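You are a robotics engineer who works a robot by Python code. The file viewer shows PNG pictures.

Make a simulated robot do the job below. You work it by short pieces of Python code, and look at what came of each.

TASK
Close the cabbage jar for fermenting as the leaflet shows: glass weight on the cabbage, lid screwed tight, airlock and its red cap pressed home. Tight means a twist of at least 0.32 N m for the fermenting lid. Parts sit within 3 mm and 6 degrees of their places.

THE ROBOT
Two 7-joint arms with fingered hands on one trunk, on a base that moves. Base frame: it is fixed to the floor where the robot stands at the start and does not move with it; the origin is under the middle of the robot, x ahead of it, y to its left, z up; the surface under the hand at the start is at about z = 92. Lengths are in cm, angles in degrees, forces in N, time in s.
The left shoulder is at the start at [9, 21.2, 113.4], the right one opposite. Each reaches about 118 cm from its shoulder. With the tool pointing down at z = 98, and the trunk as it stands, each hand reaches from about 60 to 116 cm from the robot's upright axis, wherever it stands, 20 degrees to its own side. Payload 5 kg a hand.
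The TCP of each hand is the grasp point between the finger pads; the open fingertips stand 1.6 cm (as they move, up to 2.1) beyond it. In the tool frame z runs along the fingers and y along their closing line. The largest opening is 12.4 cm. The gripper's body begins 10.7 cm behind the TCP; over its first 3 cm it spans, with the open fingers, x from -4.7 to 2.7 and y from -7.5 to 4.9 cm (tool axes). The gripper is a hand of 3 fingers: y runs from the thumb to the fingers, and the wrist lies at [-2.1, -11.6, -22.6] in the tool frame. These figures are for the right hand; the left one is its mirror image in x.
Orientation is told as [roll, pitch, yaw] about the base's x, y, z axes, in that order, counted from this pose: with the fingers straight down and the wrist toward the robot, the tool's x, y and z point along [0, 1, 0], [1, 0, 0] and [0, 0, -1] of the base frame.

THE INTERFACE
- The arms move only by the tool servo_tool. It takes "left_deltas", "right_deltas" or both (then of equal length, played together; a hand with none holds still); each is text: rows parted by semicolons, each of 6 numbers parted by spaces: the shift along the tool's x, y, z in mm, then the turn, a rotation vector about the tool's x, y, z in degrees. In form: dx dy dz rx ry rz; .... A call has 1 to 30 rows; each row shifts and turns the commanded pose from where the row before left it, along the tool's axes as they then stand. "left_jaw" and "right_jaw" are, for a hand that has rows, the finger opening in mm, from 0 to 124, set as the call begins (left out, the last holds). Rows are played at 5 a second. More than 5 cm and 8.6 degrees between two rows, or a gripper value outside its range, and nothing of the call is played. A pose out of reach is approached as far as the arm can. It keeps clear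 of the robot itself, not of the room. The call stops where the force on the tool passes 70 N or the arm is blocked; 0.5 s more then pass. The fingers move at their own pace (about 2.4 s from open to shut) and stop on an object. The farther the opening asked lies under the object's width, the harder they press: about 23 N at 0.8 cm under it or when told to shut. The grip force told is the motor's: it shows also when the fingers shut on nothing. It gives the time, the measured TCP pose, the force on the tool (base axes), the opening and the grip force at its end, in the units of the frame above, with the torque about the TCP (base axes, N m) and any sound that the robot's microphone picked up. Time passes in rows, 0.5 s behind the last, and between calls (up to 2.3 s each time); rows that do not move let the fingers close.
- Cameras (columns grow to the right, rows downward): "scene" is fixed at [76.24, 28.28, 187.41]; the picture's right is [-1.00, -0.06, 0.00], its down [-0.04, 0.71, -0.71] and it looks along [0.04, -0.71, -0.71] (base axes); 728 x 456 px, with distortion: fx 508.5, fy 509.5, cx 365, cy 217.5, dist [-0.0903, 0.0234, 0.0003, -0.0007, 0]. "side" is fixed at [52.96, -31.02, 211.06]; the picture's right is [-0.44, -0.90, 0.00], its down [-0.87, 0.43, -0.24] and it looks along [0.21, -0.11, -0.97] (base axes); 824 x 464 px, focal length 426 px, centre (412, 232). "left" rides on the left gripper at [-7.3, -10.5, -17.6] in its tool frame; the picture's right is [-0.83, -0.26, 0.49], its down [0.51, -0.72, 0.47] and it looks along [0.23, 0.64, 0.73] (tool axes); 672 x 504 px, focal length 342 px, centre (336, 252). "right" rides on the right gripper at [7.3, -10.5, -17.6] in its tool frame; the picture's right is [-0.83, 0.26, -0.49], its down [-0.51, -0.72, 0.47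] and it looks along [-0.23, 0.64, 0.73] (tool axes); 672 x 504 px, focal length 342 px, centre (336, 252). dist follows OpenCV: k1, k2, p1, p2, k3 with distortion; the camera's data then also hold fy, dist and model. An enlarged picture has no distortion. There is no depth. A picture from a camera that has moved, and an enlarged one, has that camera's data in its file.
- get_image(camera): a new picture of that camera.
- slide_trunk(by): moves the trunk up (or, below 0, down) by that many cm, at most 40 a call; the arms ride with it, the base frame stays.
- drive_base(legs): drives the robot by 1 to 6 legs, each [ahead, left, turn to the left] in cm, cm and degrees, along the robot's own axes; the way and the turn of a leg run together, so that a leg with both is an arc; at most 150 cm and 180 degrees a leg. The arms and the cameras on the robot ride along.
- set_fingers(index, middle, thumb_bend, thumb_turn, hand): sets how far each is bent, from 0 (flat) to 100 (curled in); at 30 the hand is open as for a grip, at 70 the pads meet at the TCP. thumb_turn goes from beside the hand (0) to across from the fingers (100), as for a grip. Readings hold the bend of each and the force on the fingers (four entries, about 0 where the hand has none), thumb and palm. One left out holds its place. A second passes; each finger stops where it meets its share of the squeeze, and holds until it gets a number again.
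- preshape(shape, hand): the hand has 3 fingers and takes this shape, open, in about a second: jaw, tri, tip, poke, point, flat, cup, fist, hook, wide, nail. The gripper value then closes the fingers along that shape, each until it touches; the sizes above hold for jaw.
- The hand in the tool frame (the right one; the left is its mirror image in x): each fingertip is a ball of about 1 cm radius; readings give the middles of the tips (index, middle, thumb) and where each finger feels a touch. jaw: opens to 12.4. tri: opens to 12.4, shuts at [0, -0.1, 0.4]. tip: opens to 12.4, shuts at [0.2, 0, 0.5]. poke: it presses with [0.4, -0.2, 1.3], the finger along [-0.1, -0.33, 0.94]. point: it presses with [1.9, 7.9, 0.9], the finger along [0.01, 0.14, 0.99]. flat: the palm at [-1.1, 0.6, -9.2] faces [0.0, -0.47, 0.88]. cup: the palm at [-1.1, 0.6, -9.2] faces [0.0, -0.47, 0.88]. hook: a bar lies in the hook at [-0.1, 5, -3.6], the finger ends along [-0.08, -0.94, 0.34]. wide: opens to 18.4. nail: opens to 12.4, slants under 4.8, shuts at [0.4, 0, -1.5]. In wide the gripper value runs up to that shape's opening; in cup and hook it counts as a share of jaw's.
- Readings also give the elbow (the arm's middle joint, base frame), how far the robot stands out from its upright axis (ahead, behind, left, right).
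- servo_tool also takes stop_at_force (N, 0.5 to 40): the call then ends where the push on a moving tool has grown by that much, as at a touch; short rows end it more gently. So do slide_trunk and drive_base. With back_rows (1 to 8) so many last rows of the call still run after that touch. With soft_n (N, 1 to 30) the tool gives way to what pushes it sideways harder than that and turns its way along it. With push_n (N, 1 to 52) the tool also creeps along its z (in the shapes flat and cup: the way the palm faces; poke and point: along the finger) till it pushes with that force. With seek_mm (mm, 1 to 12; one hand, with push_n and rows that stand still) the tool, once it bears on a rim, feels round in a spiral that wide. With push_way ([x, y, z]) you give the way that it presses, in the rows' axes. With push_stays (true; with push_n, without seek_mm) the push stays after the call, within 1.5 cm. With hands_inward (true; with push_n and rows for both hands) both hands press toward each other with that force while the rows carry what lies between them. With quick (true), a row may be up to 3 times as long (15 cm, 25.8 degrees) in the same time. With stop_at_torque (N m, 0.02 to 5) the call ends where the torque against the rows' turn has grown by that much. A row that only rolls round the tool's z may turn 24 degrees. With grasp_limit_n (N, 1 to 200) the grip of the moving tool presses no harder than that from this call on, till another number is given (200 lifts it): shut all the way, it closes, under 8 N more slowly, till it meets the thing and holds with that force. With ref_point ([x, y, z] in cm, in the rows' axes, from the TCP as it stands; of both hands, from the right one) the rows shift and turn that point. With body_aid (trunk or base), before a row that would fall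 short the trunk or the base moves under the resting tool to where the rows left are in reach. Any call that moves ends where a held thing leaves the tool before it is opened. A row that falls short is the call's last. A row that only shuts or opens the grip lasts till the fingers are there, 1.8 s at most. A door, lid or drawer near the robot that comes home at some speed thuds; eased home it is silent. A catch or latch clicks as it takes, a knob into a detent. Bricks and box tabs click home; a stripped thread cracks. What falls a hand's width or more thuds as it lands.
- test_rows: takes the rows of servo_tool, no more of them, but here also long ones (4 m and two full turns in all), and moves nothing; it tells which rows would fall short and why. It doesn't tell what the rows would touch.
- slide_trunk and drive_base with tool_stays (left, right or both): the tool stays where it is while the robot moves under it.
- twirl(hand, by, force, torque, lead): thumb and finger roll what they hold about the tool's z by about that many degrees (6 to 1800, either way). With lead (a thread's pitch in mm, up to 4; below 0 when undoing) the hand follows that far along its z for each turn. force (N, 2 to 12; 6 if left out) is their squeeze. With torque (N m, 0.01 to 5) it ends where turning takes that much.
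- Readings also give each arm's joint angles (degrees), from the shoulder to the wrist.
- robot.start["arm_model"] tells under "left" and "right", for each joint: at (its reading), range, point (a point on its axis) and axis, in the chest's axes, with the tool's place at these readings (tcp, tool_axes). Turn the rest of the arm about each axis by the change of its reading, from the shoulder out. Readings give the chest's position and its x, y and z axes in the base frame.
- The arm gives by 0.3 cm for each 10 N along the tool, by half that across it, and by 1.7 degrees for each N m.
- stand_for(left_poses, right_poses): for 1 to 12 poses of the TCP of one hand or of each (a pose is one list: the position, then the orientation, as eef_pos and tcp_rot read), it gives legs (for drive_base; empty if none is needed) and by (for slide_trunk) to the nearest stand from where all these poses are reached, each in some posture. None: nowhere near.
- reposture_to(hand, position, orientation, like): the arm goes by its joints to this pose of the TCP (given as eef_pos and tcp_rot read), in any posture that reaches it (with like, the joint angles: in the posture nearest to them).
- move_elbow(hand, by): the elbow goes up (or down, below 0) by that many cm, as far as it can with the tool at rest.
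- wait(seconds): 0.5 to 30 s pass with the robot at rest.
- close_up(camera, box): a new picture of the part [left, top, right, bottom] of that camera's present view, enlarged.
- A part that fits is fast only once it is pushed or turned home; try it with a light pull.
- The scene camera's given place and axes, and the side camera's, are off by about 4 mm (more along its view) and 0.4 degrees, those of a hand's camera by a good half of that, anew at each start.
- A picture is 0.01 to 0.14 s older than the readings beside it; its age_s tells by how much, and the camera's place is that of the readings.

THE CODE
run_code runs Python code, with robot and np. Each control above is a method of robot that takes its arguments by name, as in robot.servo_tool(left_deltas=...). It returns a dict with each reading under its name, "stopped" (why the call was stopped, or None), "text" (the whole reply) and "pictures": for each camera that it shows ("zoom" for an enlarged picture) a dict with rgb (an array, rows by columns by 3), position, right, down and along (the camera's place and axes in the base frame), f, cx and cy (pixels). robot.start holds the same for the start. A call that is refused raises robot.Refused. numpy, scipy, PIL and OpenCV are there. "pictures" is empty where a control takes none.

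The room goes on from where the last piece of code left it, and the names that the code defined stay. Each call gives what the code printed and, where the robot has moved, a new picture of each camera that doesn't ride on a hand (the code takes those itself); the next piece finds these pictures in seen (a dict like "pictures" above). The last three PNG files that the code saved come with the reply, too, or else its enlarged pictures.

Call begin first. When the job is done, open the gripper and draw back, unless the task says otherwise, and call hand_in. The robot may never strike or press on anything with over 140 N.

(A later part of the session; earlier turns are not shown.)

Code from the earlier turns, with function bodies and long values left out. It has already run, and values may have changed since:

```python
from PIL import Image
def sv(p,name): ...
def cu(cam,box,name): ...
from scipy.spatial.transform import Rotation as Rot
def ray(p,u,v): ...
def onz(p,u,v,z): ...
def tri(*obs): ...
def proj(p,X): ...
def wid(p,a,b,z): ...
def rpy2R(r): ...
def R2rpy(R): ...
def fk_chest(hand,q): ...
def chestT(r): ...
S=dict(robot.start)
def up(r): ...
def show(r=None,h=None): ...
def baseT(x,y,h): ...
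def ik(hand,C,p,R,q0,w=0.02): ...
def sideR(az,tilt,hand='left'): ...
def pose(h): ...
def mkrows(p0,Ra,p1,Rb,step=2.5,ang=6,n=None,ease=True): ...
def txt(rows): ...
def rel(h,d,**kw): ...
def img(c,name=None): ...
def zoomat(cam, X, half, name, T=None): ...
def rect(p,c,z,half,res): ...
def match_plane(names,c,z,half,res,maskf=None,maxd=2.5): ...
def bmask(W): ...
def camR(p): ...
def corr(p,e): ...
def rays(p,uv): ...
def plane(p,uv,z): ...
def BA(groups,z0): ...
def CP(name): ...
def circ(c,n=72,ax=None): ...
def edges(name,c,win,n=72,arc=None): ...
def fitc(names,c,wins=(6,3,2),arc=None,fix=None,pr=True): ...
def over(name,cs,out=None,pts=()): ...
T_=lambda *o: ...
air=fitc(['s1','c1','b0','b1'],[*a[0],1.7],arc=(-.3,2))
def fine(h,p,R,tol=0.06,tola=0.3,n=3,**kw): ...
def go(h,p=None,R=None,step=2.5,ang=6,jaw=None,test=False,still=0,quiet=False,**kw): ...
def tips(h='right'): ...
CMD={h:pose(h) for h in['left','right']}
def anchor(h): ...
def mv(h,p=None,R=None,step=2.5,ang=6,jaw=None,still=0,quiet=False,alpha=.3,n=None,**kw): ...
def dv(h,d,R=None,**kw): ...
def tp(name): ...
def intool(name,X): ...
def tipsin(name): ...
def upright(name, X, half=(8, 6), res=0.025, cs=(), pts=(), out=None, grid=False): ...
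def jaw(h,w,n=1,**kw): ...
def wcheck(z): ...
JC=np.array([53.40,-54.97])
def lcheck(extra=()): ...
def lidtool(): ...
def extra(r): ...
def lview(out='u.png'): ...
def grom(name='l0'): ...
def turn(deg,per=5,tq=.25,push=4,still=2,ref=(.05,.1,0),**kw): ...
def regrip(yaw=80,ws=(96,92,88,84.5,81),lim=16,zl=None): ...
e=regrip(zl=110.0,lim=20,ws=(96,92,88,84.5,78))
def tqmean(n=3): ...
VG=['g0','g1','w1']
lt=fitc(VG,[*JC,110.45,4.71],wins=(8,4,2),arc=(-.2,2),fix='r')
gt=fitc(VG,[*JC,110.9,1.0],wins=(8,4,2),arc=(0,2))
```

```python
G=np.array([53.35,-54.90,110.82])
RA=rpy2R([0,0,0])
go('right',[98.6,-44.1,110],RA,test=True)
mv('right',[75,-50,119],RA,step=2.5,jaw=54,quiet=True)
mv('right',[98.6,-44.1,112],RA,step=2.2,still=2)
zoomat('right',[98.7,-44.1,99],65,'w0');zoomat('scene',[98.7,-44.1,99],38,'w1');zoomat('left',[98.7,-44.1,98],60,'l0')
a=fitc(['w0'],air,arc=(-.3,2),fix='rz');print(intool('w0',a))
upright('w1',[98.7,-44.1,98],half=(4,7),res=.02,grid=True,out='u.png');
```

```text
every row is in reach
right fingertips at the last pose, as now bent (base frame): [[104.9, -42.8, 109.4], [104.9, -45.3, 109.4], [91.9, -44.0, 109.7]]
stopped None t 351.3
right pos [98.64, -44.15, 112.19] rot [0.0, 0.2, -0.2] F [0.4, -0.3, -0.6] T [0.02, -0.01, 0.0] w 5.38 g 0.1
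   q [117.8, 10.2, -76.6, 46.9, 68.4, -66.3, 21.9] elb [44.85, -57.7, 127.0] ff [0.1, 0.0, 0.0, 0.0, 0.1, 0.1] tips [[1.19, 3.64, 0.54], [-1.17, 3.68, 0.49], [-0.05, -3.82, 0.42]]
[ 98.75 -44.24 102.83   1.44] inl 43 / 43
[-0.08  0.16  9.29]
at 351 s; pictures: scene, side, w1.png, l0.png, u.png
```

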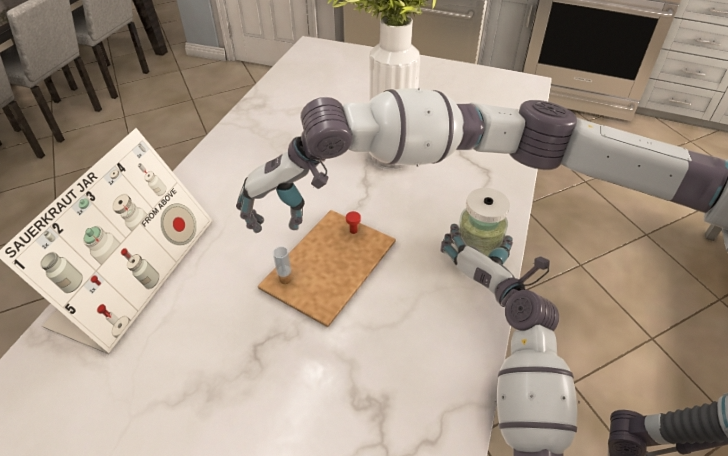

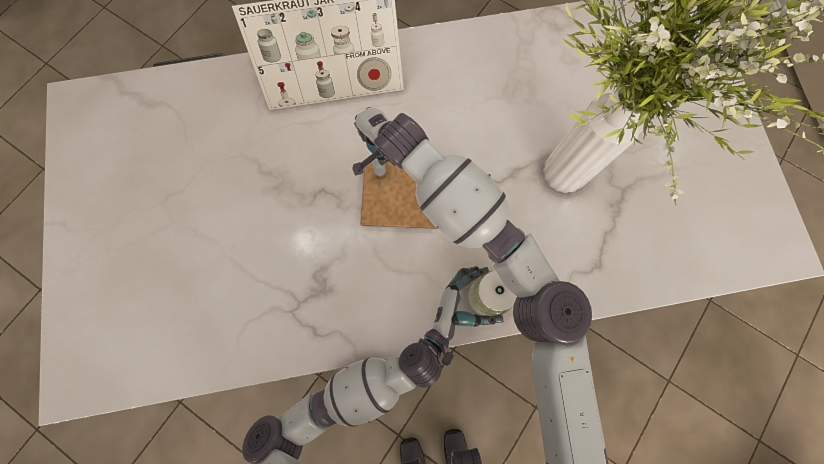

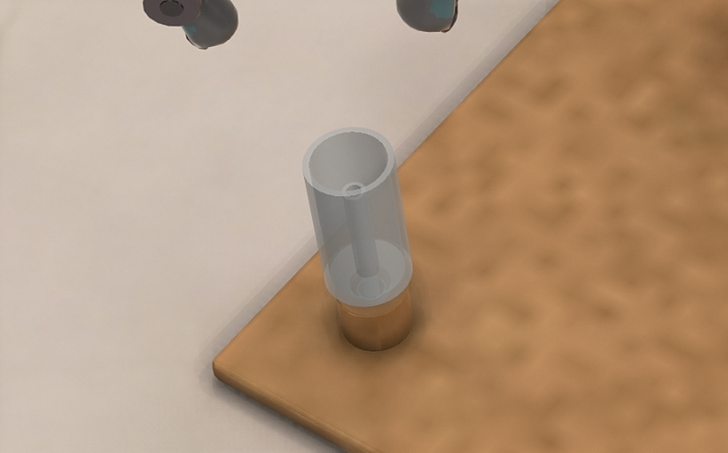

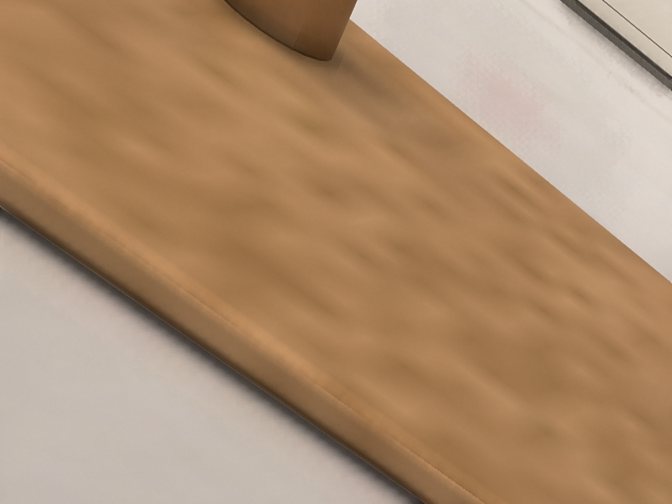

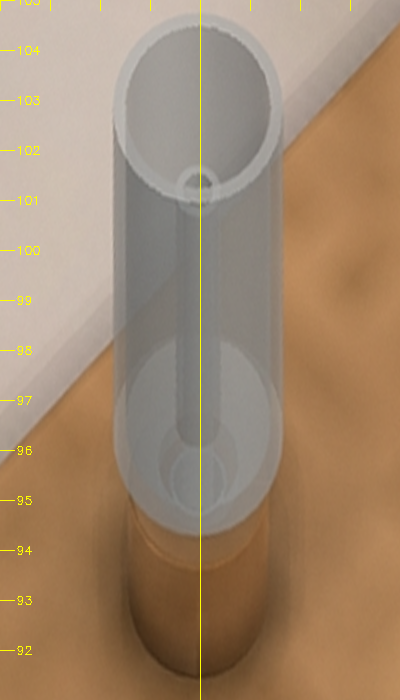

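```python
def airtool(zt=102.83,r_=1.44,arc=(-.3,2)):
    p0=CMD['right'][0];zoomat('right',[*p0[:2],zt-2],90,'w0');p,R=tp('w0')
    a=fitc(['w0'],[*p[:2],zt,r_],arc=arc,fix='rz',wins=(14,6,2));return intool('w0',a),a
mv('right',[98.66,-44.15,105.3],RA,step=1,still=2,quiet=True,stop_at_force=4)
e,a=airtool();print(e)
dv('right',RA@np.array([e[0],e[1]-.08,0]),quiet=True,alpha=0)
mv('right',[*CMD['right'][0][:2],100.8],RA,step=.6,still=2,stop_at_force=4,alpha=0)
zoomat('right',[98.7,-44.1,100],90,'w0');zoomat('scene',[98.7,-44.1,99],38,'w1')
over('w0',[air,[*air[:2],96.2,1.7]],'w0.png',pts=tipsin('w0'));over('w1',[air],'w1.png',pts=tipsin('w0'));print(intool('w0',[*air[:2],100.3]))
```

```text
[ 98.74 -44.12 102.83   1.44] inl 43 / 43
[0.   0.05 2.58]
stopped None t 357.9
right pos [98.73, -44.09, 100.81] rot [0.0, -0.2, 0.2] F [0.1, -0.2, 0.2] T [0.0, 0.02, 0.05] w 5.38 g 0.0
   q [110.3, 11.2, -79.0, 48.5, 64.9, -59.0, 24.0] elb [44.44, -58.69, 120.96] ff [0.1, 0.0, 0.0, 0.0, 0.1, 0.1] tips [[1.19, 3.64, 0.54], [-1.17, 3.68, 0.49], [-0.05, -3.82, 0.42]]
[0.   0.1  0.58]
at 358 s; pictures: scene, side, w0.png, w1.png
```

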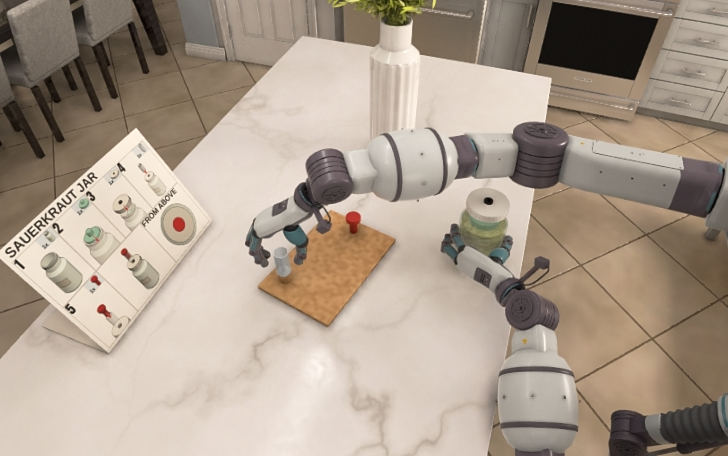

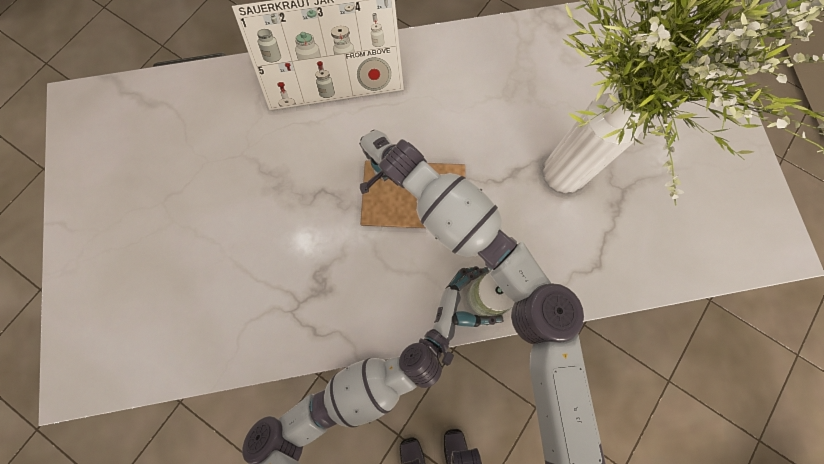

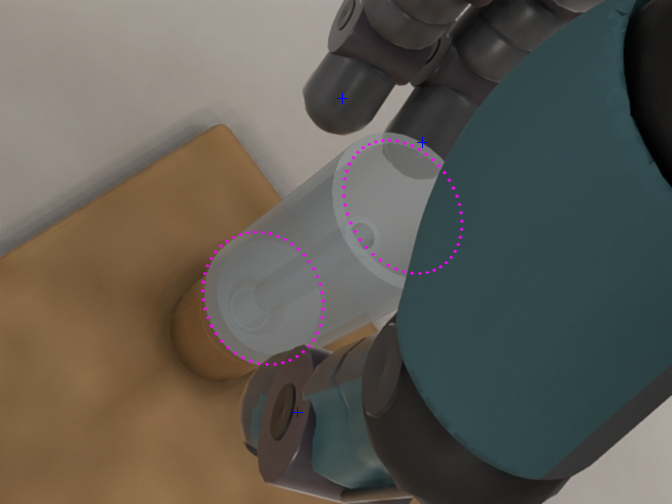

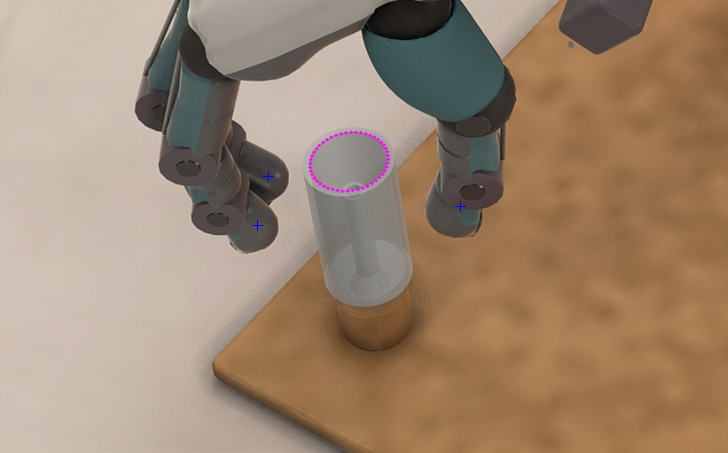

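```python
for w in(46,41,37,33.5,30,26.5,23,19.5):
    r=jaw('right',w,2,grasp_limit_n=15)
    print(w,r['right_gripper_width'],r['right_grip_force'],r['right_finger forces'],r['right_fingertips'],r['right_wrist_force'])
    if r['right_grip_force']>12:break
zoomat('right',[98.7,-44.1,100],90,'w0');zoomat('scene',[98.7,-44.1,99],38,'w1')
over('w0',[air,[*air[:2],96.2,1.7]],'w0.png',pts=tipsin('w0'));over('w1',[air,[*air[:2],96.2,1.7]],'w1.png',pts=tipsin('w0'));
```

```text
46 4.61 0.1 [0.1, 0.1, 0.1, 0.1, 0.0, 0.0] [[1.22, 3.18, 0.57], [-1.25, 3.32, 0.51], [-0.01, -3.41, 0.36]] [-0.1, 0.3, 0.1]
41 4.08 0.1 [0.0, 0.1, 0.0, 0.1, 0.1, 0.1] [[1.24, 3.02, 0.54], [-1.2, 2.96, 0.5], [-0.01, -3.05, 0.36]] [-0.1, 0.0, -0.7]
37 3.76 0.1 [0.1, 0.0, 0.1, 0.0, 0.0, 0.0] [[1.16, 2.86, 0.6], [-1.19, 2.93, 0.42], [-0.04, -2.97, 0.43]] [-0.9, -0.4, 0.9]
33.5 3.39 0.0 [0.0, 0.0, 0.0, 0.1, 0.0, 0.1] [[1.13, 2.56, 0.53], [-1.25, 2.72, 0.51], [-0.02, -2.76, 0.42]] [0.2, -0.3, -0.8]
30 3.1 0.1 [0.0, 0.0, 0.0, 0.0, 0.0, 0.0] [[1.21, 2.55, 0.45], [-1.19, 2.42, 0.47], [-0.04, -2.52, 0.4]] [-0.7, 0.0, 0.3]
26.5 2.68 2.8 [2.6, 2.4, 0.1, 0.1, 5.0, 0.0] [[1.31, 2.33, 0.5], [-1.3, 2.41, 0.39], [0.02, -2.32, 0.38]] [-0.6, -0.4, 0.0]
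23 2.62 9.6 [5.2, 4.5, 0.0, 0.0, 9.7, 0.1] [[1.29, 2.17, 0.48], [-1.37, 2.3, 0.49], [0.03, -2.26, 0.3]] [0.0, 0.0, 0.5]
19.5 2.46 15.3 [7.0, 6.8, 0.0, 0.1, 13.6, 0.1] [[1.29, 2.17, 0.48], [-1.37, 2.3, 0.49], [0.03, -2.26, 0.3]] [-0.2, 0.5, -0.6]
at 364 s; pictures: scene, side, w0.png, w1.png
```

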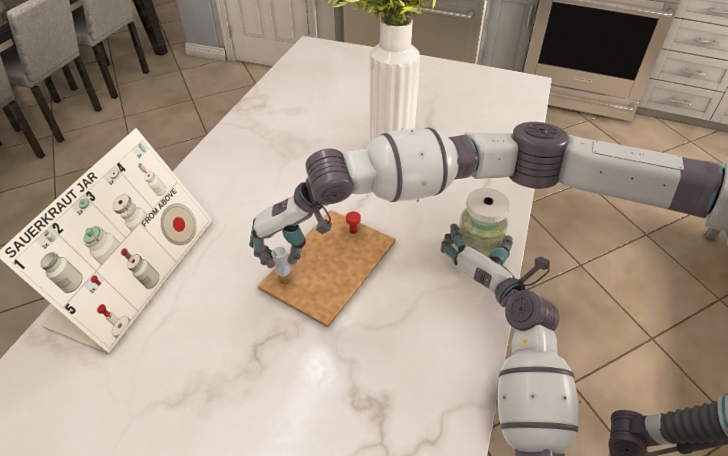

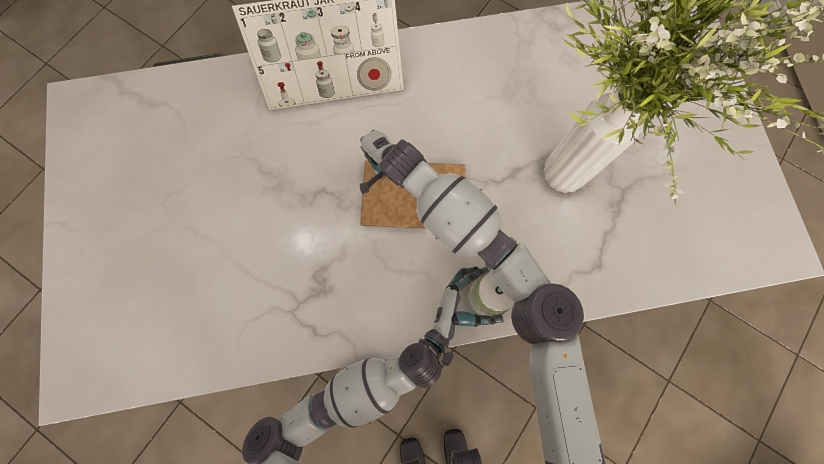

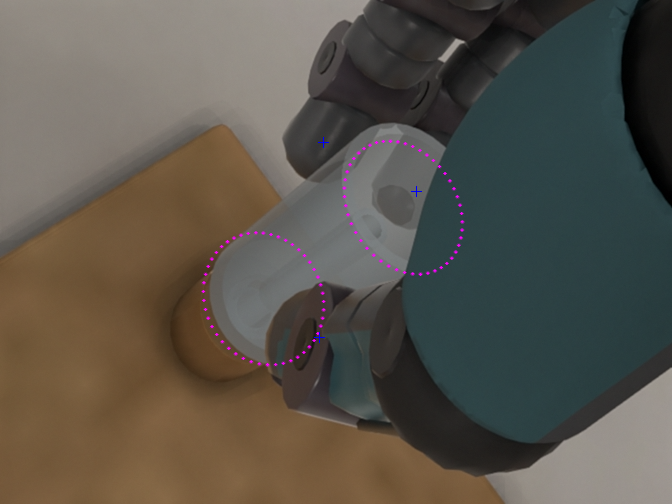

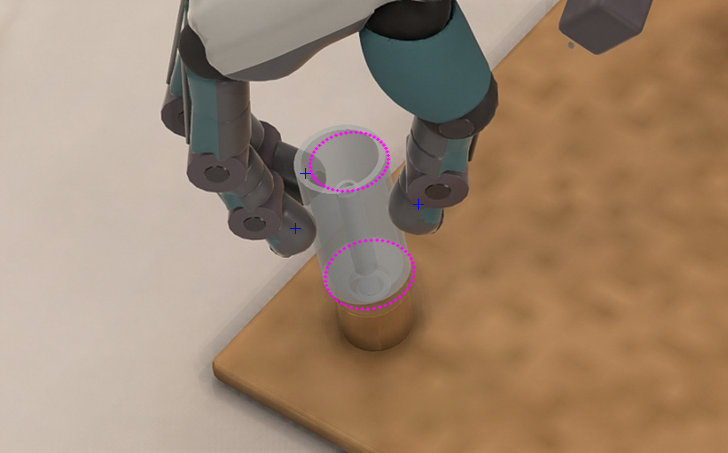

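```python
r=dv('right',[0,0,3.5],step=.3,stop_at_force=6,alpha=0,still=2)
if not r['stopped']:
    zoomat('scene',[98.7,-44.1,101],38,'w1')
    dv('right',[0,0,12],step=1.5,quiet=True)
    mv('right',[80,-50,123],RA,step=2,quiet=True)
    RA=rpy2R([0,0,25])
    mv('right',[*G[:2],123],RA,step=2,quiet=True)
    mv('right',[*G[:2],120],RA,step=1,still=2)
    zoomat('right',[*G[:2],114],90,'w0');zoomat('left',[*G[:2],114],130,'l0');upright('l0',[*G[:2],115],half=(5,7),res=.018,grid=True,out='u.png')
```

```text
stopped None t 368.0
right pos [98.58, -44.13, 104.27] rot [0.0, -0.2, 0.2] F [0.4, -0.9, -0.1] T [0.01, 0.0, 0.04] w 2.48 g 15.7
   q [112.1, 11.2, -77.6, 48.8, 65.4, -61.5, 23.4] elb [44.46, -58.46, 122.67] ff [6.7, 6.8, 0.1, 0.1, 13.6, 0.0] tips [[1.32, 2.24, 0.47], [-1.37, 2.3, 0.49], [0.03, -2.26, 0.3]]
stopped None t 378.8
right pos [53.37, -55.01, 119.84] rot [-0.2, -0.1, 25.1] F [-0.8, -0.1, 0.2] T [-0.02, 0.01, -0.01] w 2.5 g 15.3
   q [114.7, 65.6, -65.2, 121.4, 91.7, -74.7, 16.4] elb [10.85, -86.88, 126.08] ff [7.6, 7.9, 0.1, 0.0, 13.2, 0.1] tips [[1.2, 2.01, 0.53], [-1.25, 2.18, 0.39], [0.0, -2.41, 0.41]]
at 379 s; pictures: scene, side, w0.png, l0.png, u.png
```

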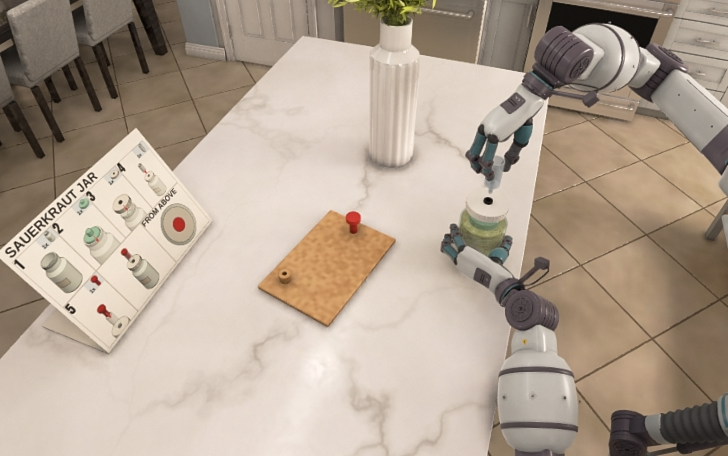

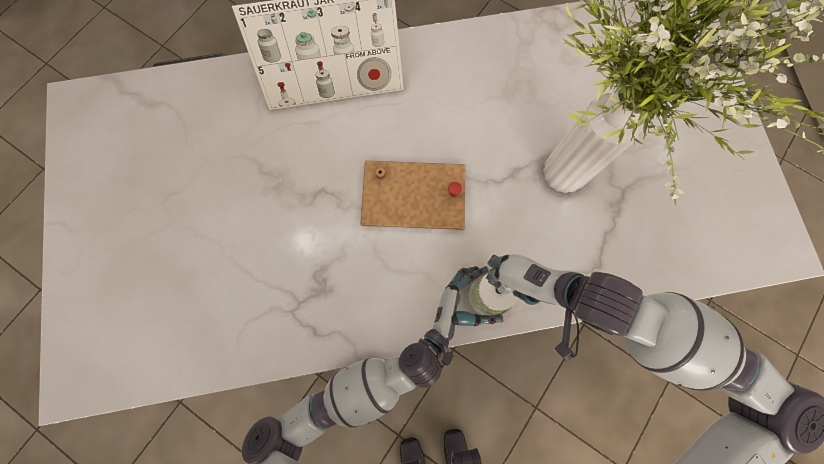

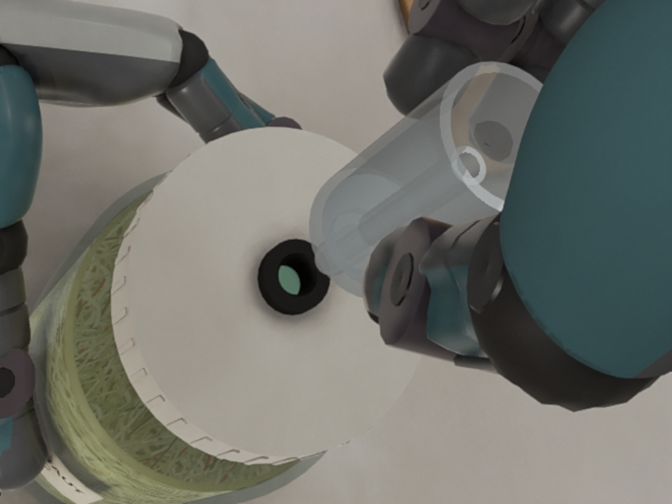

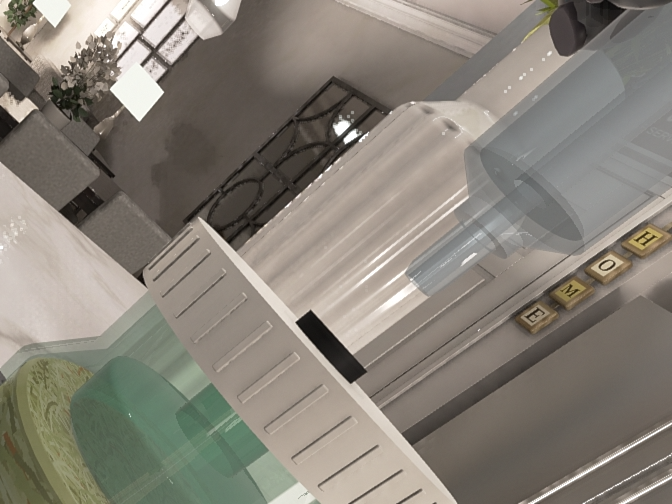

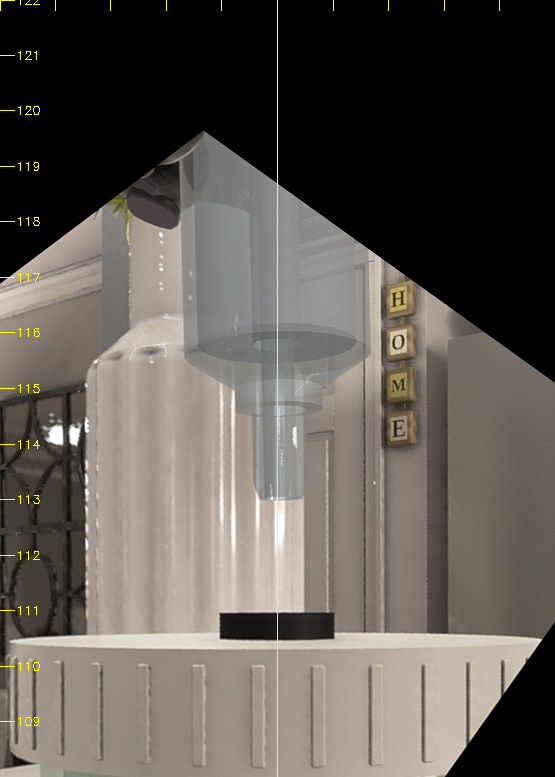

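```python
def aview():
    zoomat('left',[*G[:2],114.5],125,'l0');return upright('l0',[*G[:2],114],half=(2.6,4.6),res=.011,grid=True)
ims=[]
mv('right',[*G[:2],119],RA,step=.5,still=2,quiet=True,alpha=0.2);ims.append(aview())
mv('right',[*G[:2],119],rpy2R([0,0,-62]),still=2,alpha=0.2);ims.append(aview())
mv('right',[*G[:2],119],RA,still=2,alpha=0.2);ims.append(aview())
Image.fromarray(np.hstack(ims)).save('u.png');print(ims[0].shape)
```

```text
stopped None t 383.7
right pos [53.22, -54.84, 118.85] rot [0.0, 0.2, -61.9] F [0.1, 0.5, 0.3] T [-0.03, 0.01, 0.01] w 2.49 g 14.9
   q [136.7, 50.8, -91.9, 125.5, 75.8, -111.3, 113.6] elb [20.64, -81.66, 137.53] ff [7.1, 8.1, 0.1, 0.0, 13.3, 0.0] tips [[1.2, 2.01, 0.53], [-1.25, 2.18, 0.39], [-0.05, -2.25, 0.48]]
stopped None t 387.5
right pos [53.27, -54.84, 118.92] rot [0.3, -0.3, 24.8] F [-0.1, 0.6, 0.2] T [-0.02, 0.01, -0.01] w 2.49 g 14.9
   q [133.1, 67.7, -87.7, 121.8, 95.5, -65.7, 16.4] elb [8.39, -87.08, 131.75] ff [7.2, 8.0, 0.1, 0.0, 13.2, 0.0] tips [[1.2, 2.01, 0.53], [-1.25, 2.18, 0.39], [-0.05, -2.25, 0.48]]
(836, 472, 3)
at 388 s; pictures: scene, side, l0.png, u.png
```

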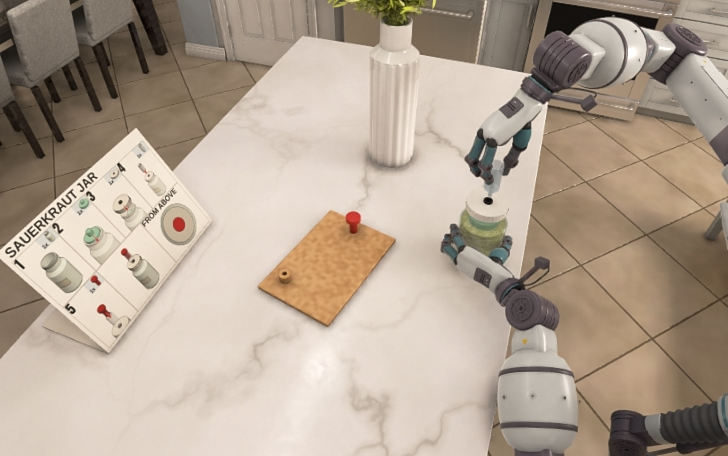

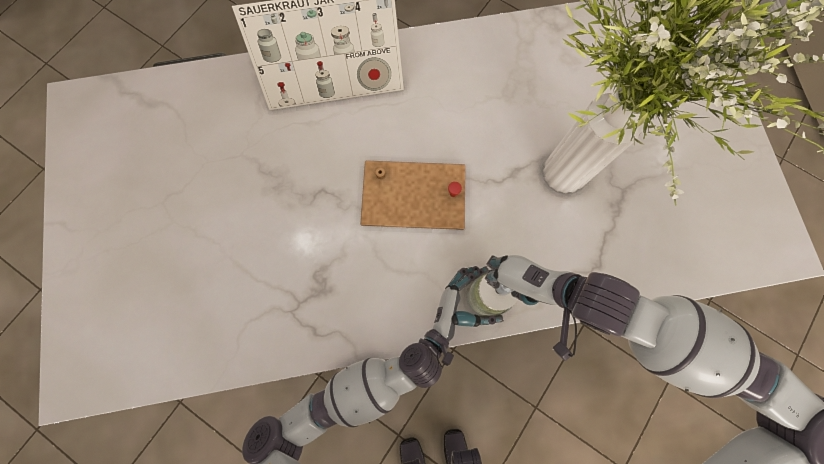

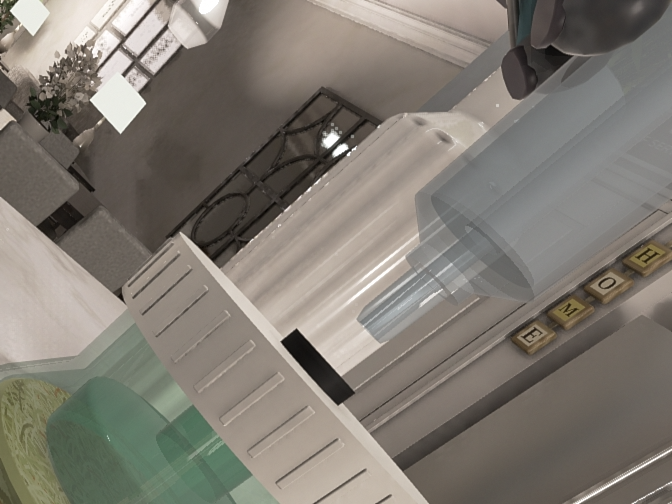

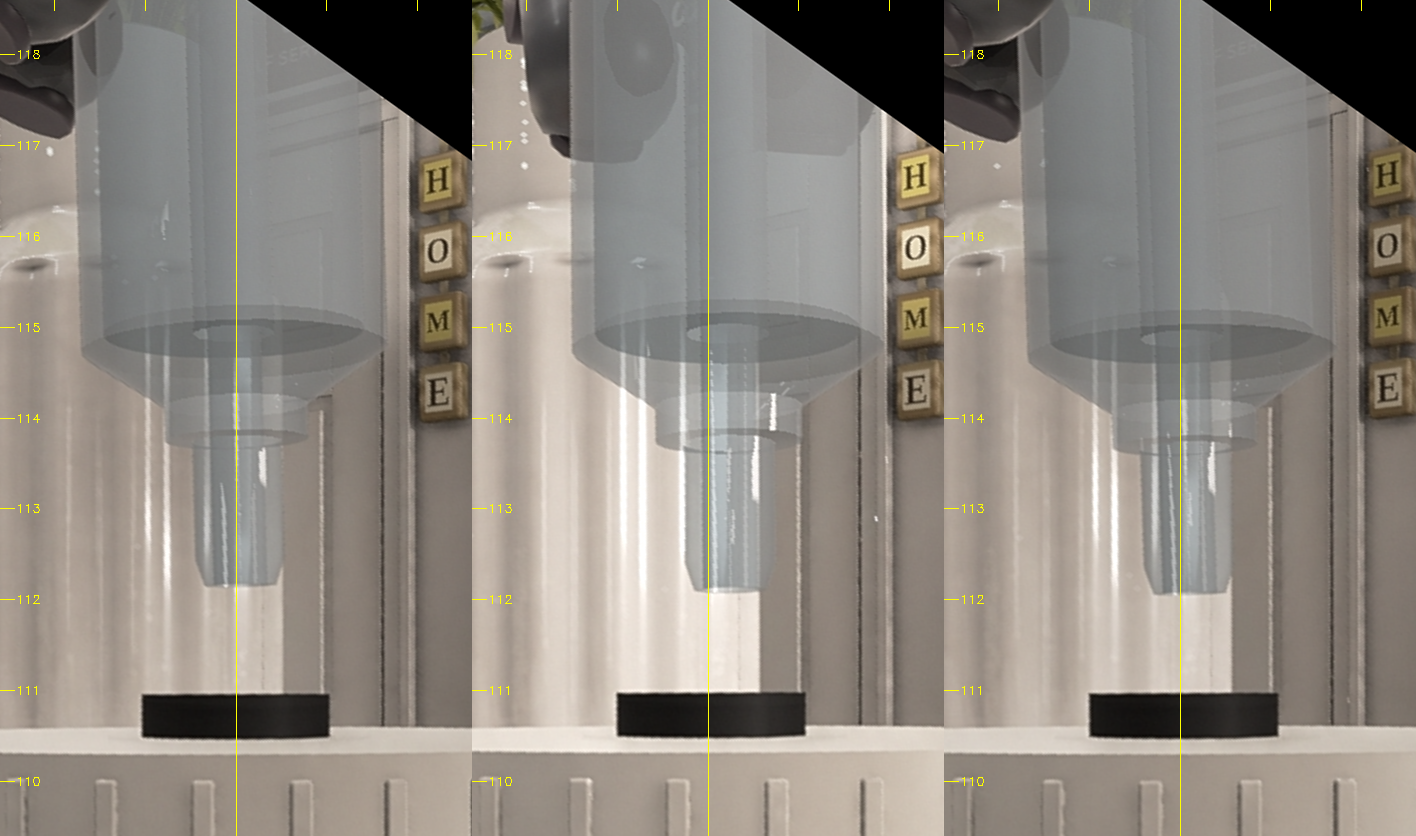

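```python
def align(ax):
    ax=np.array(ax,float);ax/=np.linalg.norm(ax);v=np.cross(ax,[0,0,1.]);return Rot.from_rotvec(v).as_matrix()
tipo=np.array([-.15,.015,6.9]);RB=rpy2R([0,0,25])@align([-.009,-.023,1]);print(RB@np.array([-.009,-.023,1]))
p=CMD['right'][0]
pt=np.r_[G[:2],111.2]-RB@tipo
mv('right',pt,RB,step=.3,still=2,alpha=0,stop_at_force=3)
def acheck():
    im=aview()
    zoomat('right',[*G[:2],113],55,'w0');zoomat('scene',[*G[:2],113],38,'w1')
    a=upright('w0',[*G[:2],113],half=(2.6,4.6),res=.011,grid=True);b=upright('w1',[*G[:2],113],half=(2.6,4.6),res=.011,grid=True)
    Image.fromarray(np.hstack([im,a,b])).save('u.png')
acheck()
```

```text
[-1.73197296e-06 -1.81688447e-06 -1.00030495e+00]
stopped None t 389.4
right pos [53.17, -54.97, 118.15] rot [0.5, -1.1, 25.2] F [0.1, -0.1, 0.0] T [0.03, -0.01, 0.02] w 2.49 g 15.2
   q [132.0, 68.7, -87.7, 122.7, 94.9, -64.2, 15.9] elb [7.94, -86.96, 130.78] ff [7.4, 7.9, 0.0, 0.0, 13.3, 0.1] tips [[1.2, 2.01, 0.53], [-1.25, 2.18, 0.39], [-0.05, -2.25, 0.48]]
at 389 s; pictures: scene, side, w0.png, w1.png, u.png
```

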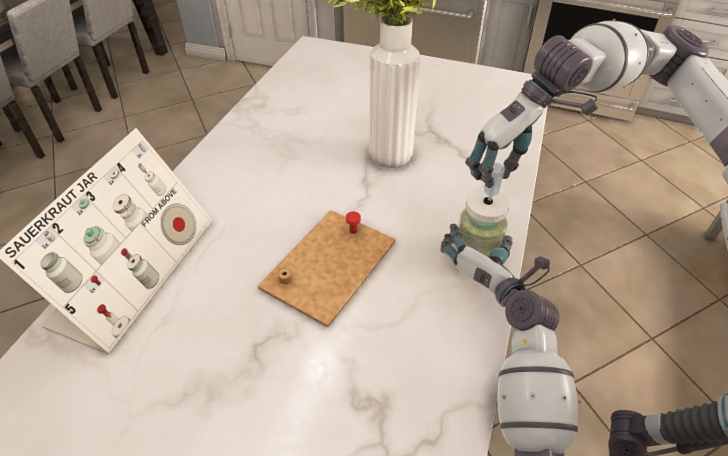

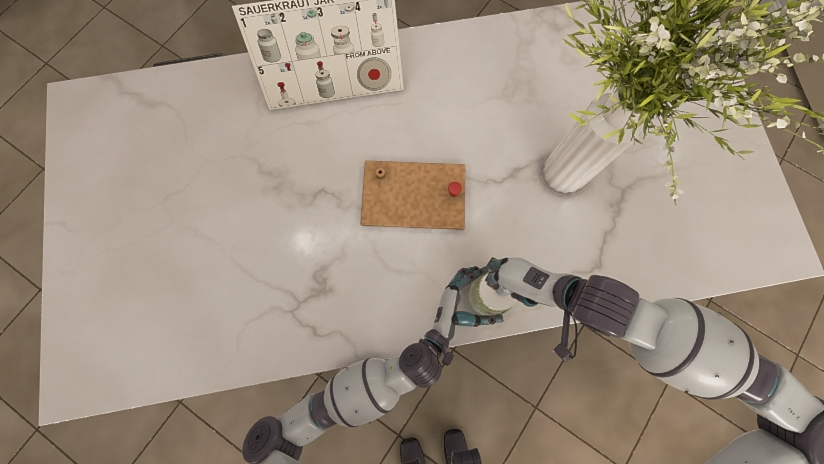

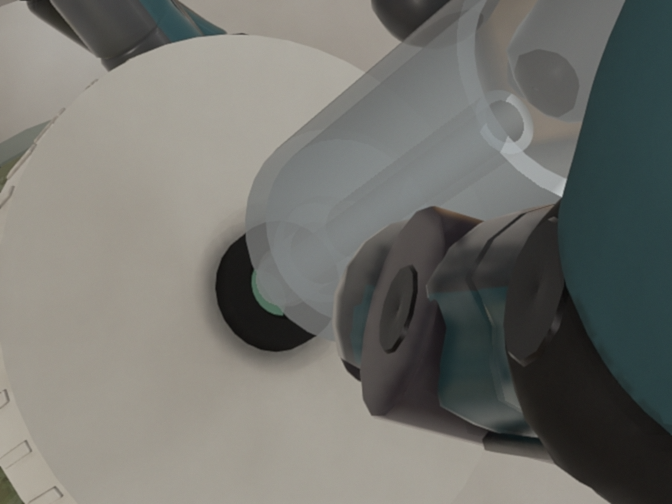

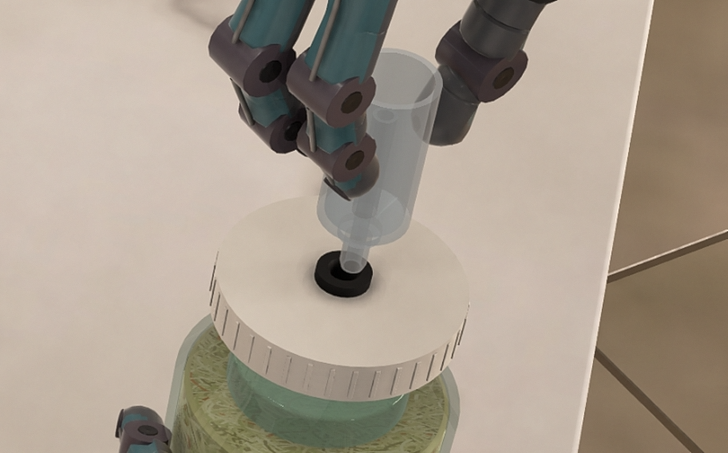

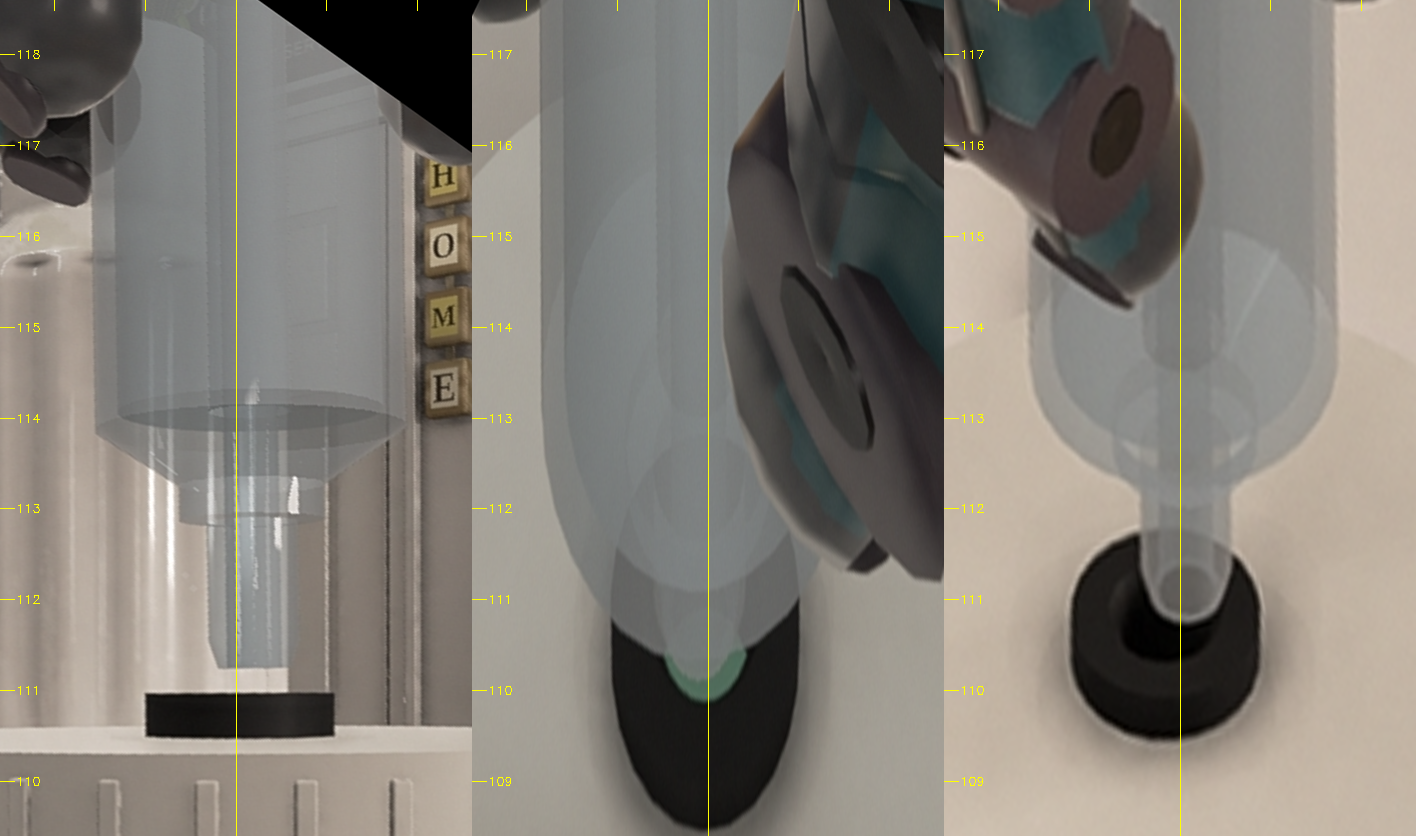

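```python
dv('right',[.21,-.083,-.1],alpha=0,still=2);acheck()
```

```text
stopped None t 390.1
right pos [53.32, -54.9, 118.05] rot [0.5, -1.1, 25.2] F [-0.1, -0.2, -0.2] T [-0.02, -0.02, 0.02] w 2.49 g 15.1
   q [131.9, 68.5, -87.7, 122.4, 94.9, -64.1, 15.7] elb [7.82, -87.11, 130.97] ff [7.7, 7.8, 0.1, 0.0, 13.3, 0.0] tips [[1.23, 2.2, 0.54], [-1.25, 2.18, 0.39], [-0.05, -2.25, 0.48]]
at 390 s; pictures: scene, side, w0.png, w1.png, u.png
```

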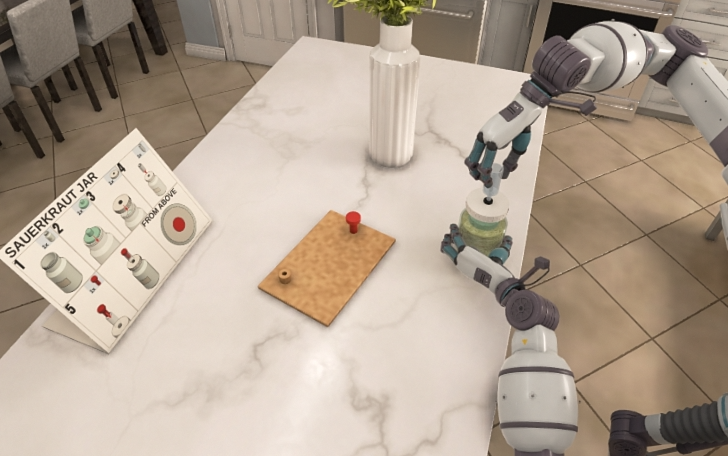

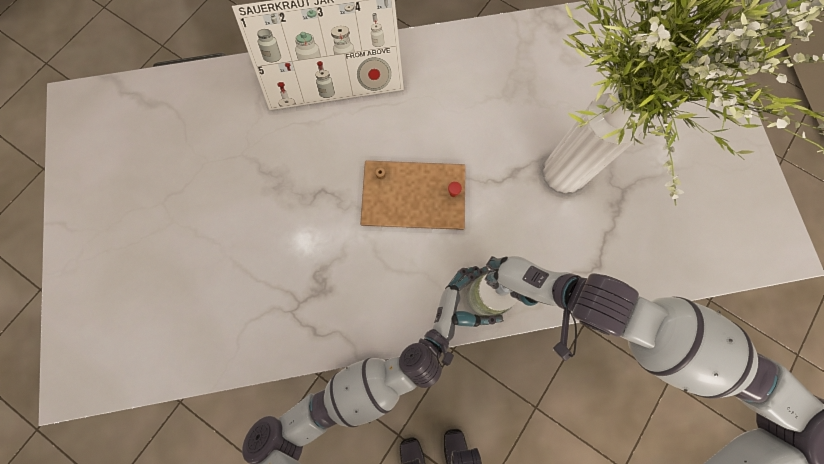

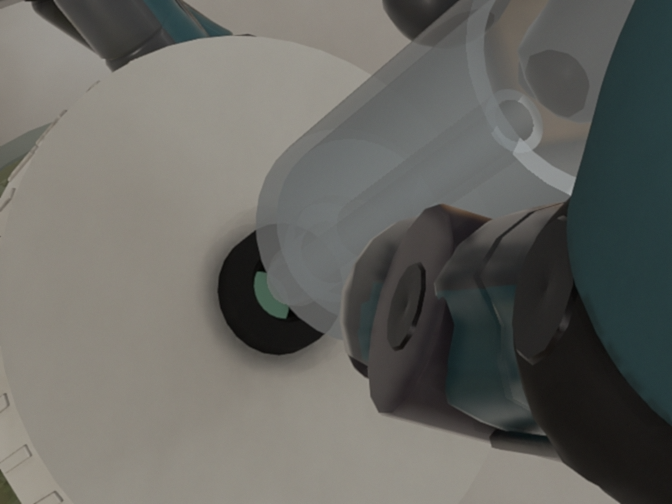

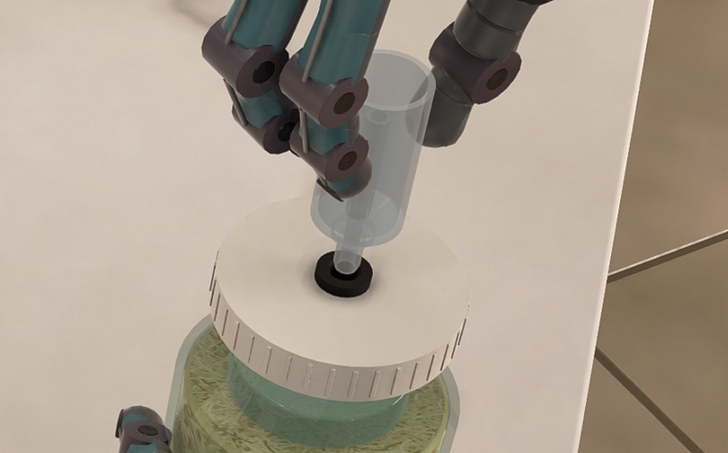

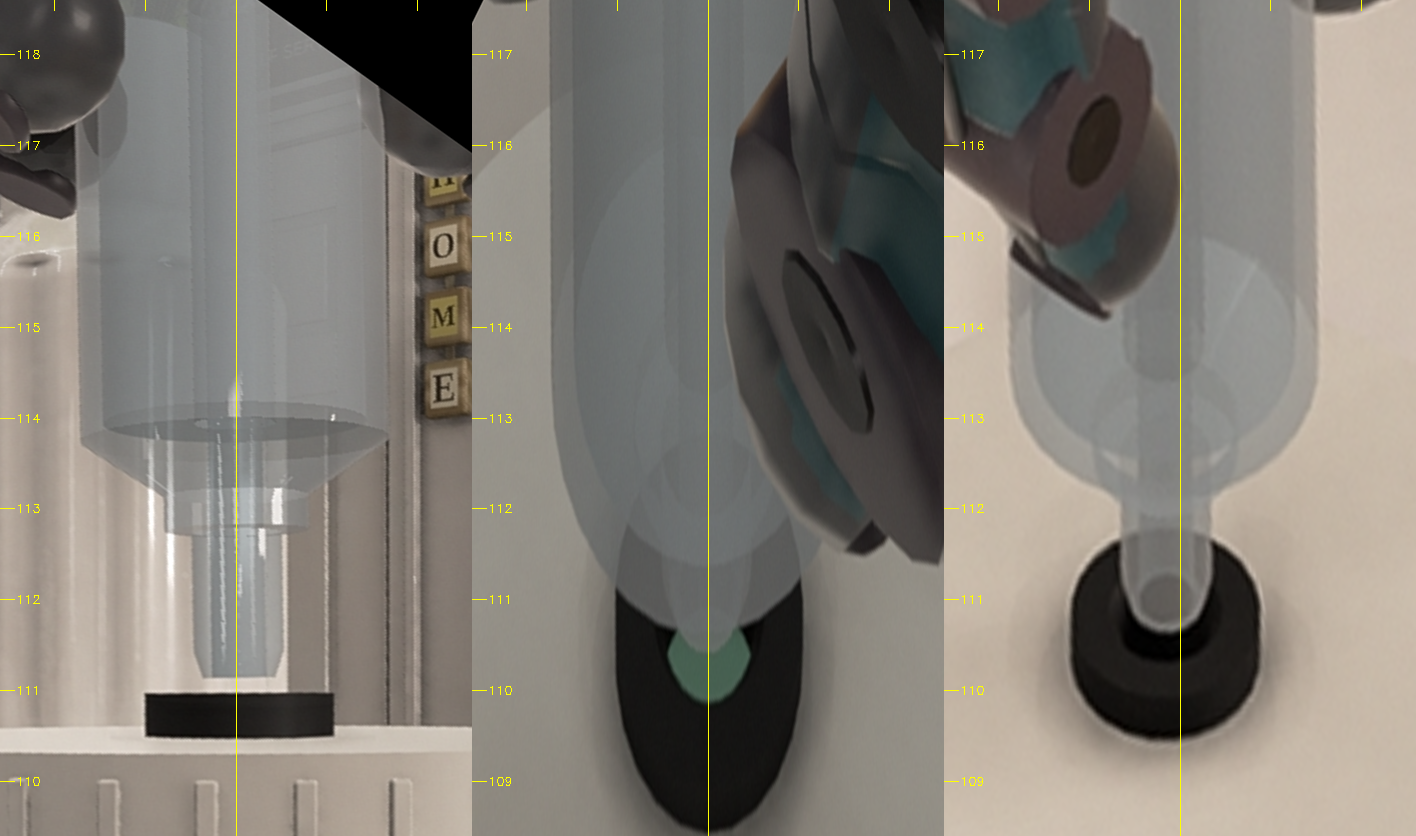

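```python
r=dv('right',[0,0,-2.0],step=.08,alpha=0,stop_at_force=7)
r=up(robot.wait(seconds=.6));show(r,'right');print(extra(r))
Image.fromarray(aview()).save('u.png')
```

```text
stopped None t 395.7
right pos [53.26, -54.99, 116.1] rot [0.5, -1.2, 25.2] F [-3.0, -0.8, 3.4] T [-0.01, 0.0, -0.04] w 2.5 g 14.7
   q [130.1, 69.0, -88.1, 123.2, 93.1, -62.6, 16.0] elb [7.83, -87.19, 130.12] ff [7.2, 8.1, 0.0, 0.0, 15.7, 0.0] tips [[1.23, 2.11, 0.47], [-1.25, 2.18, 0.39], [0.03, -2.27, 0.26]]
  >> ['heard: snap']
stopped None t 396.3
right pos [53.26, -54.99, 116.1] rot [0.5, -1.2, 25.2] F [-2.2, -0.4, 3.4] T [0.03, 0.0, -0.01] w 2.5 g 15.3
   q [130.1, 69.0, -88.1, 123.2, 93.1, -62.6, 16.0] elb [7.83, -87.19, 130.12] ff [7.1, 8.1, 0.0, 0.0, 15.7, 0.0] tips [[1.23, 2.11, 0.47], [-1.25, 2.18, 0.39], [0.03, -2.27, 0.26]]
[]
at 396 s; pictures: scene, side, l0.png, u.png
```

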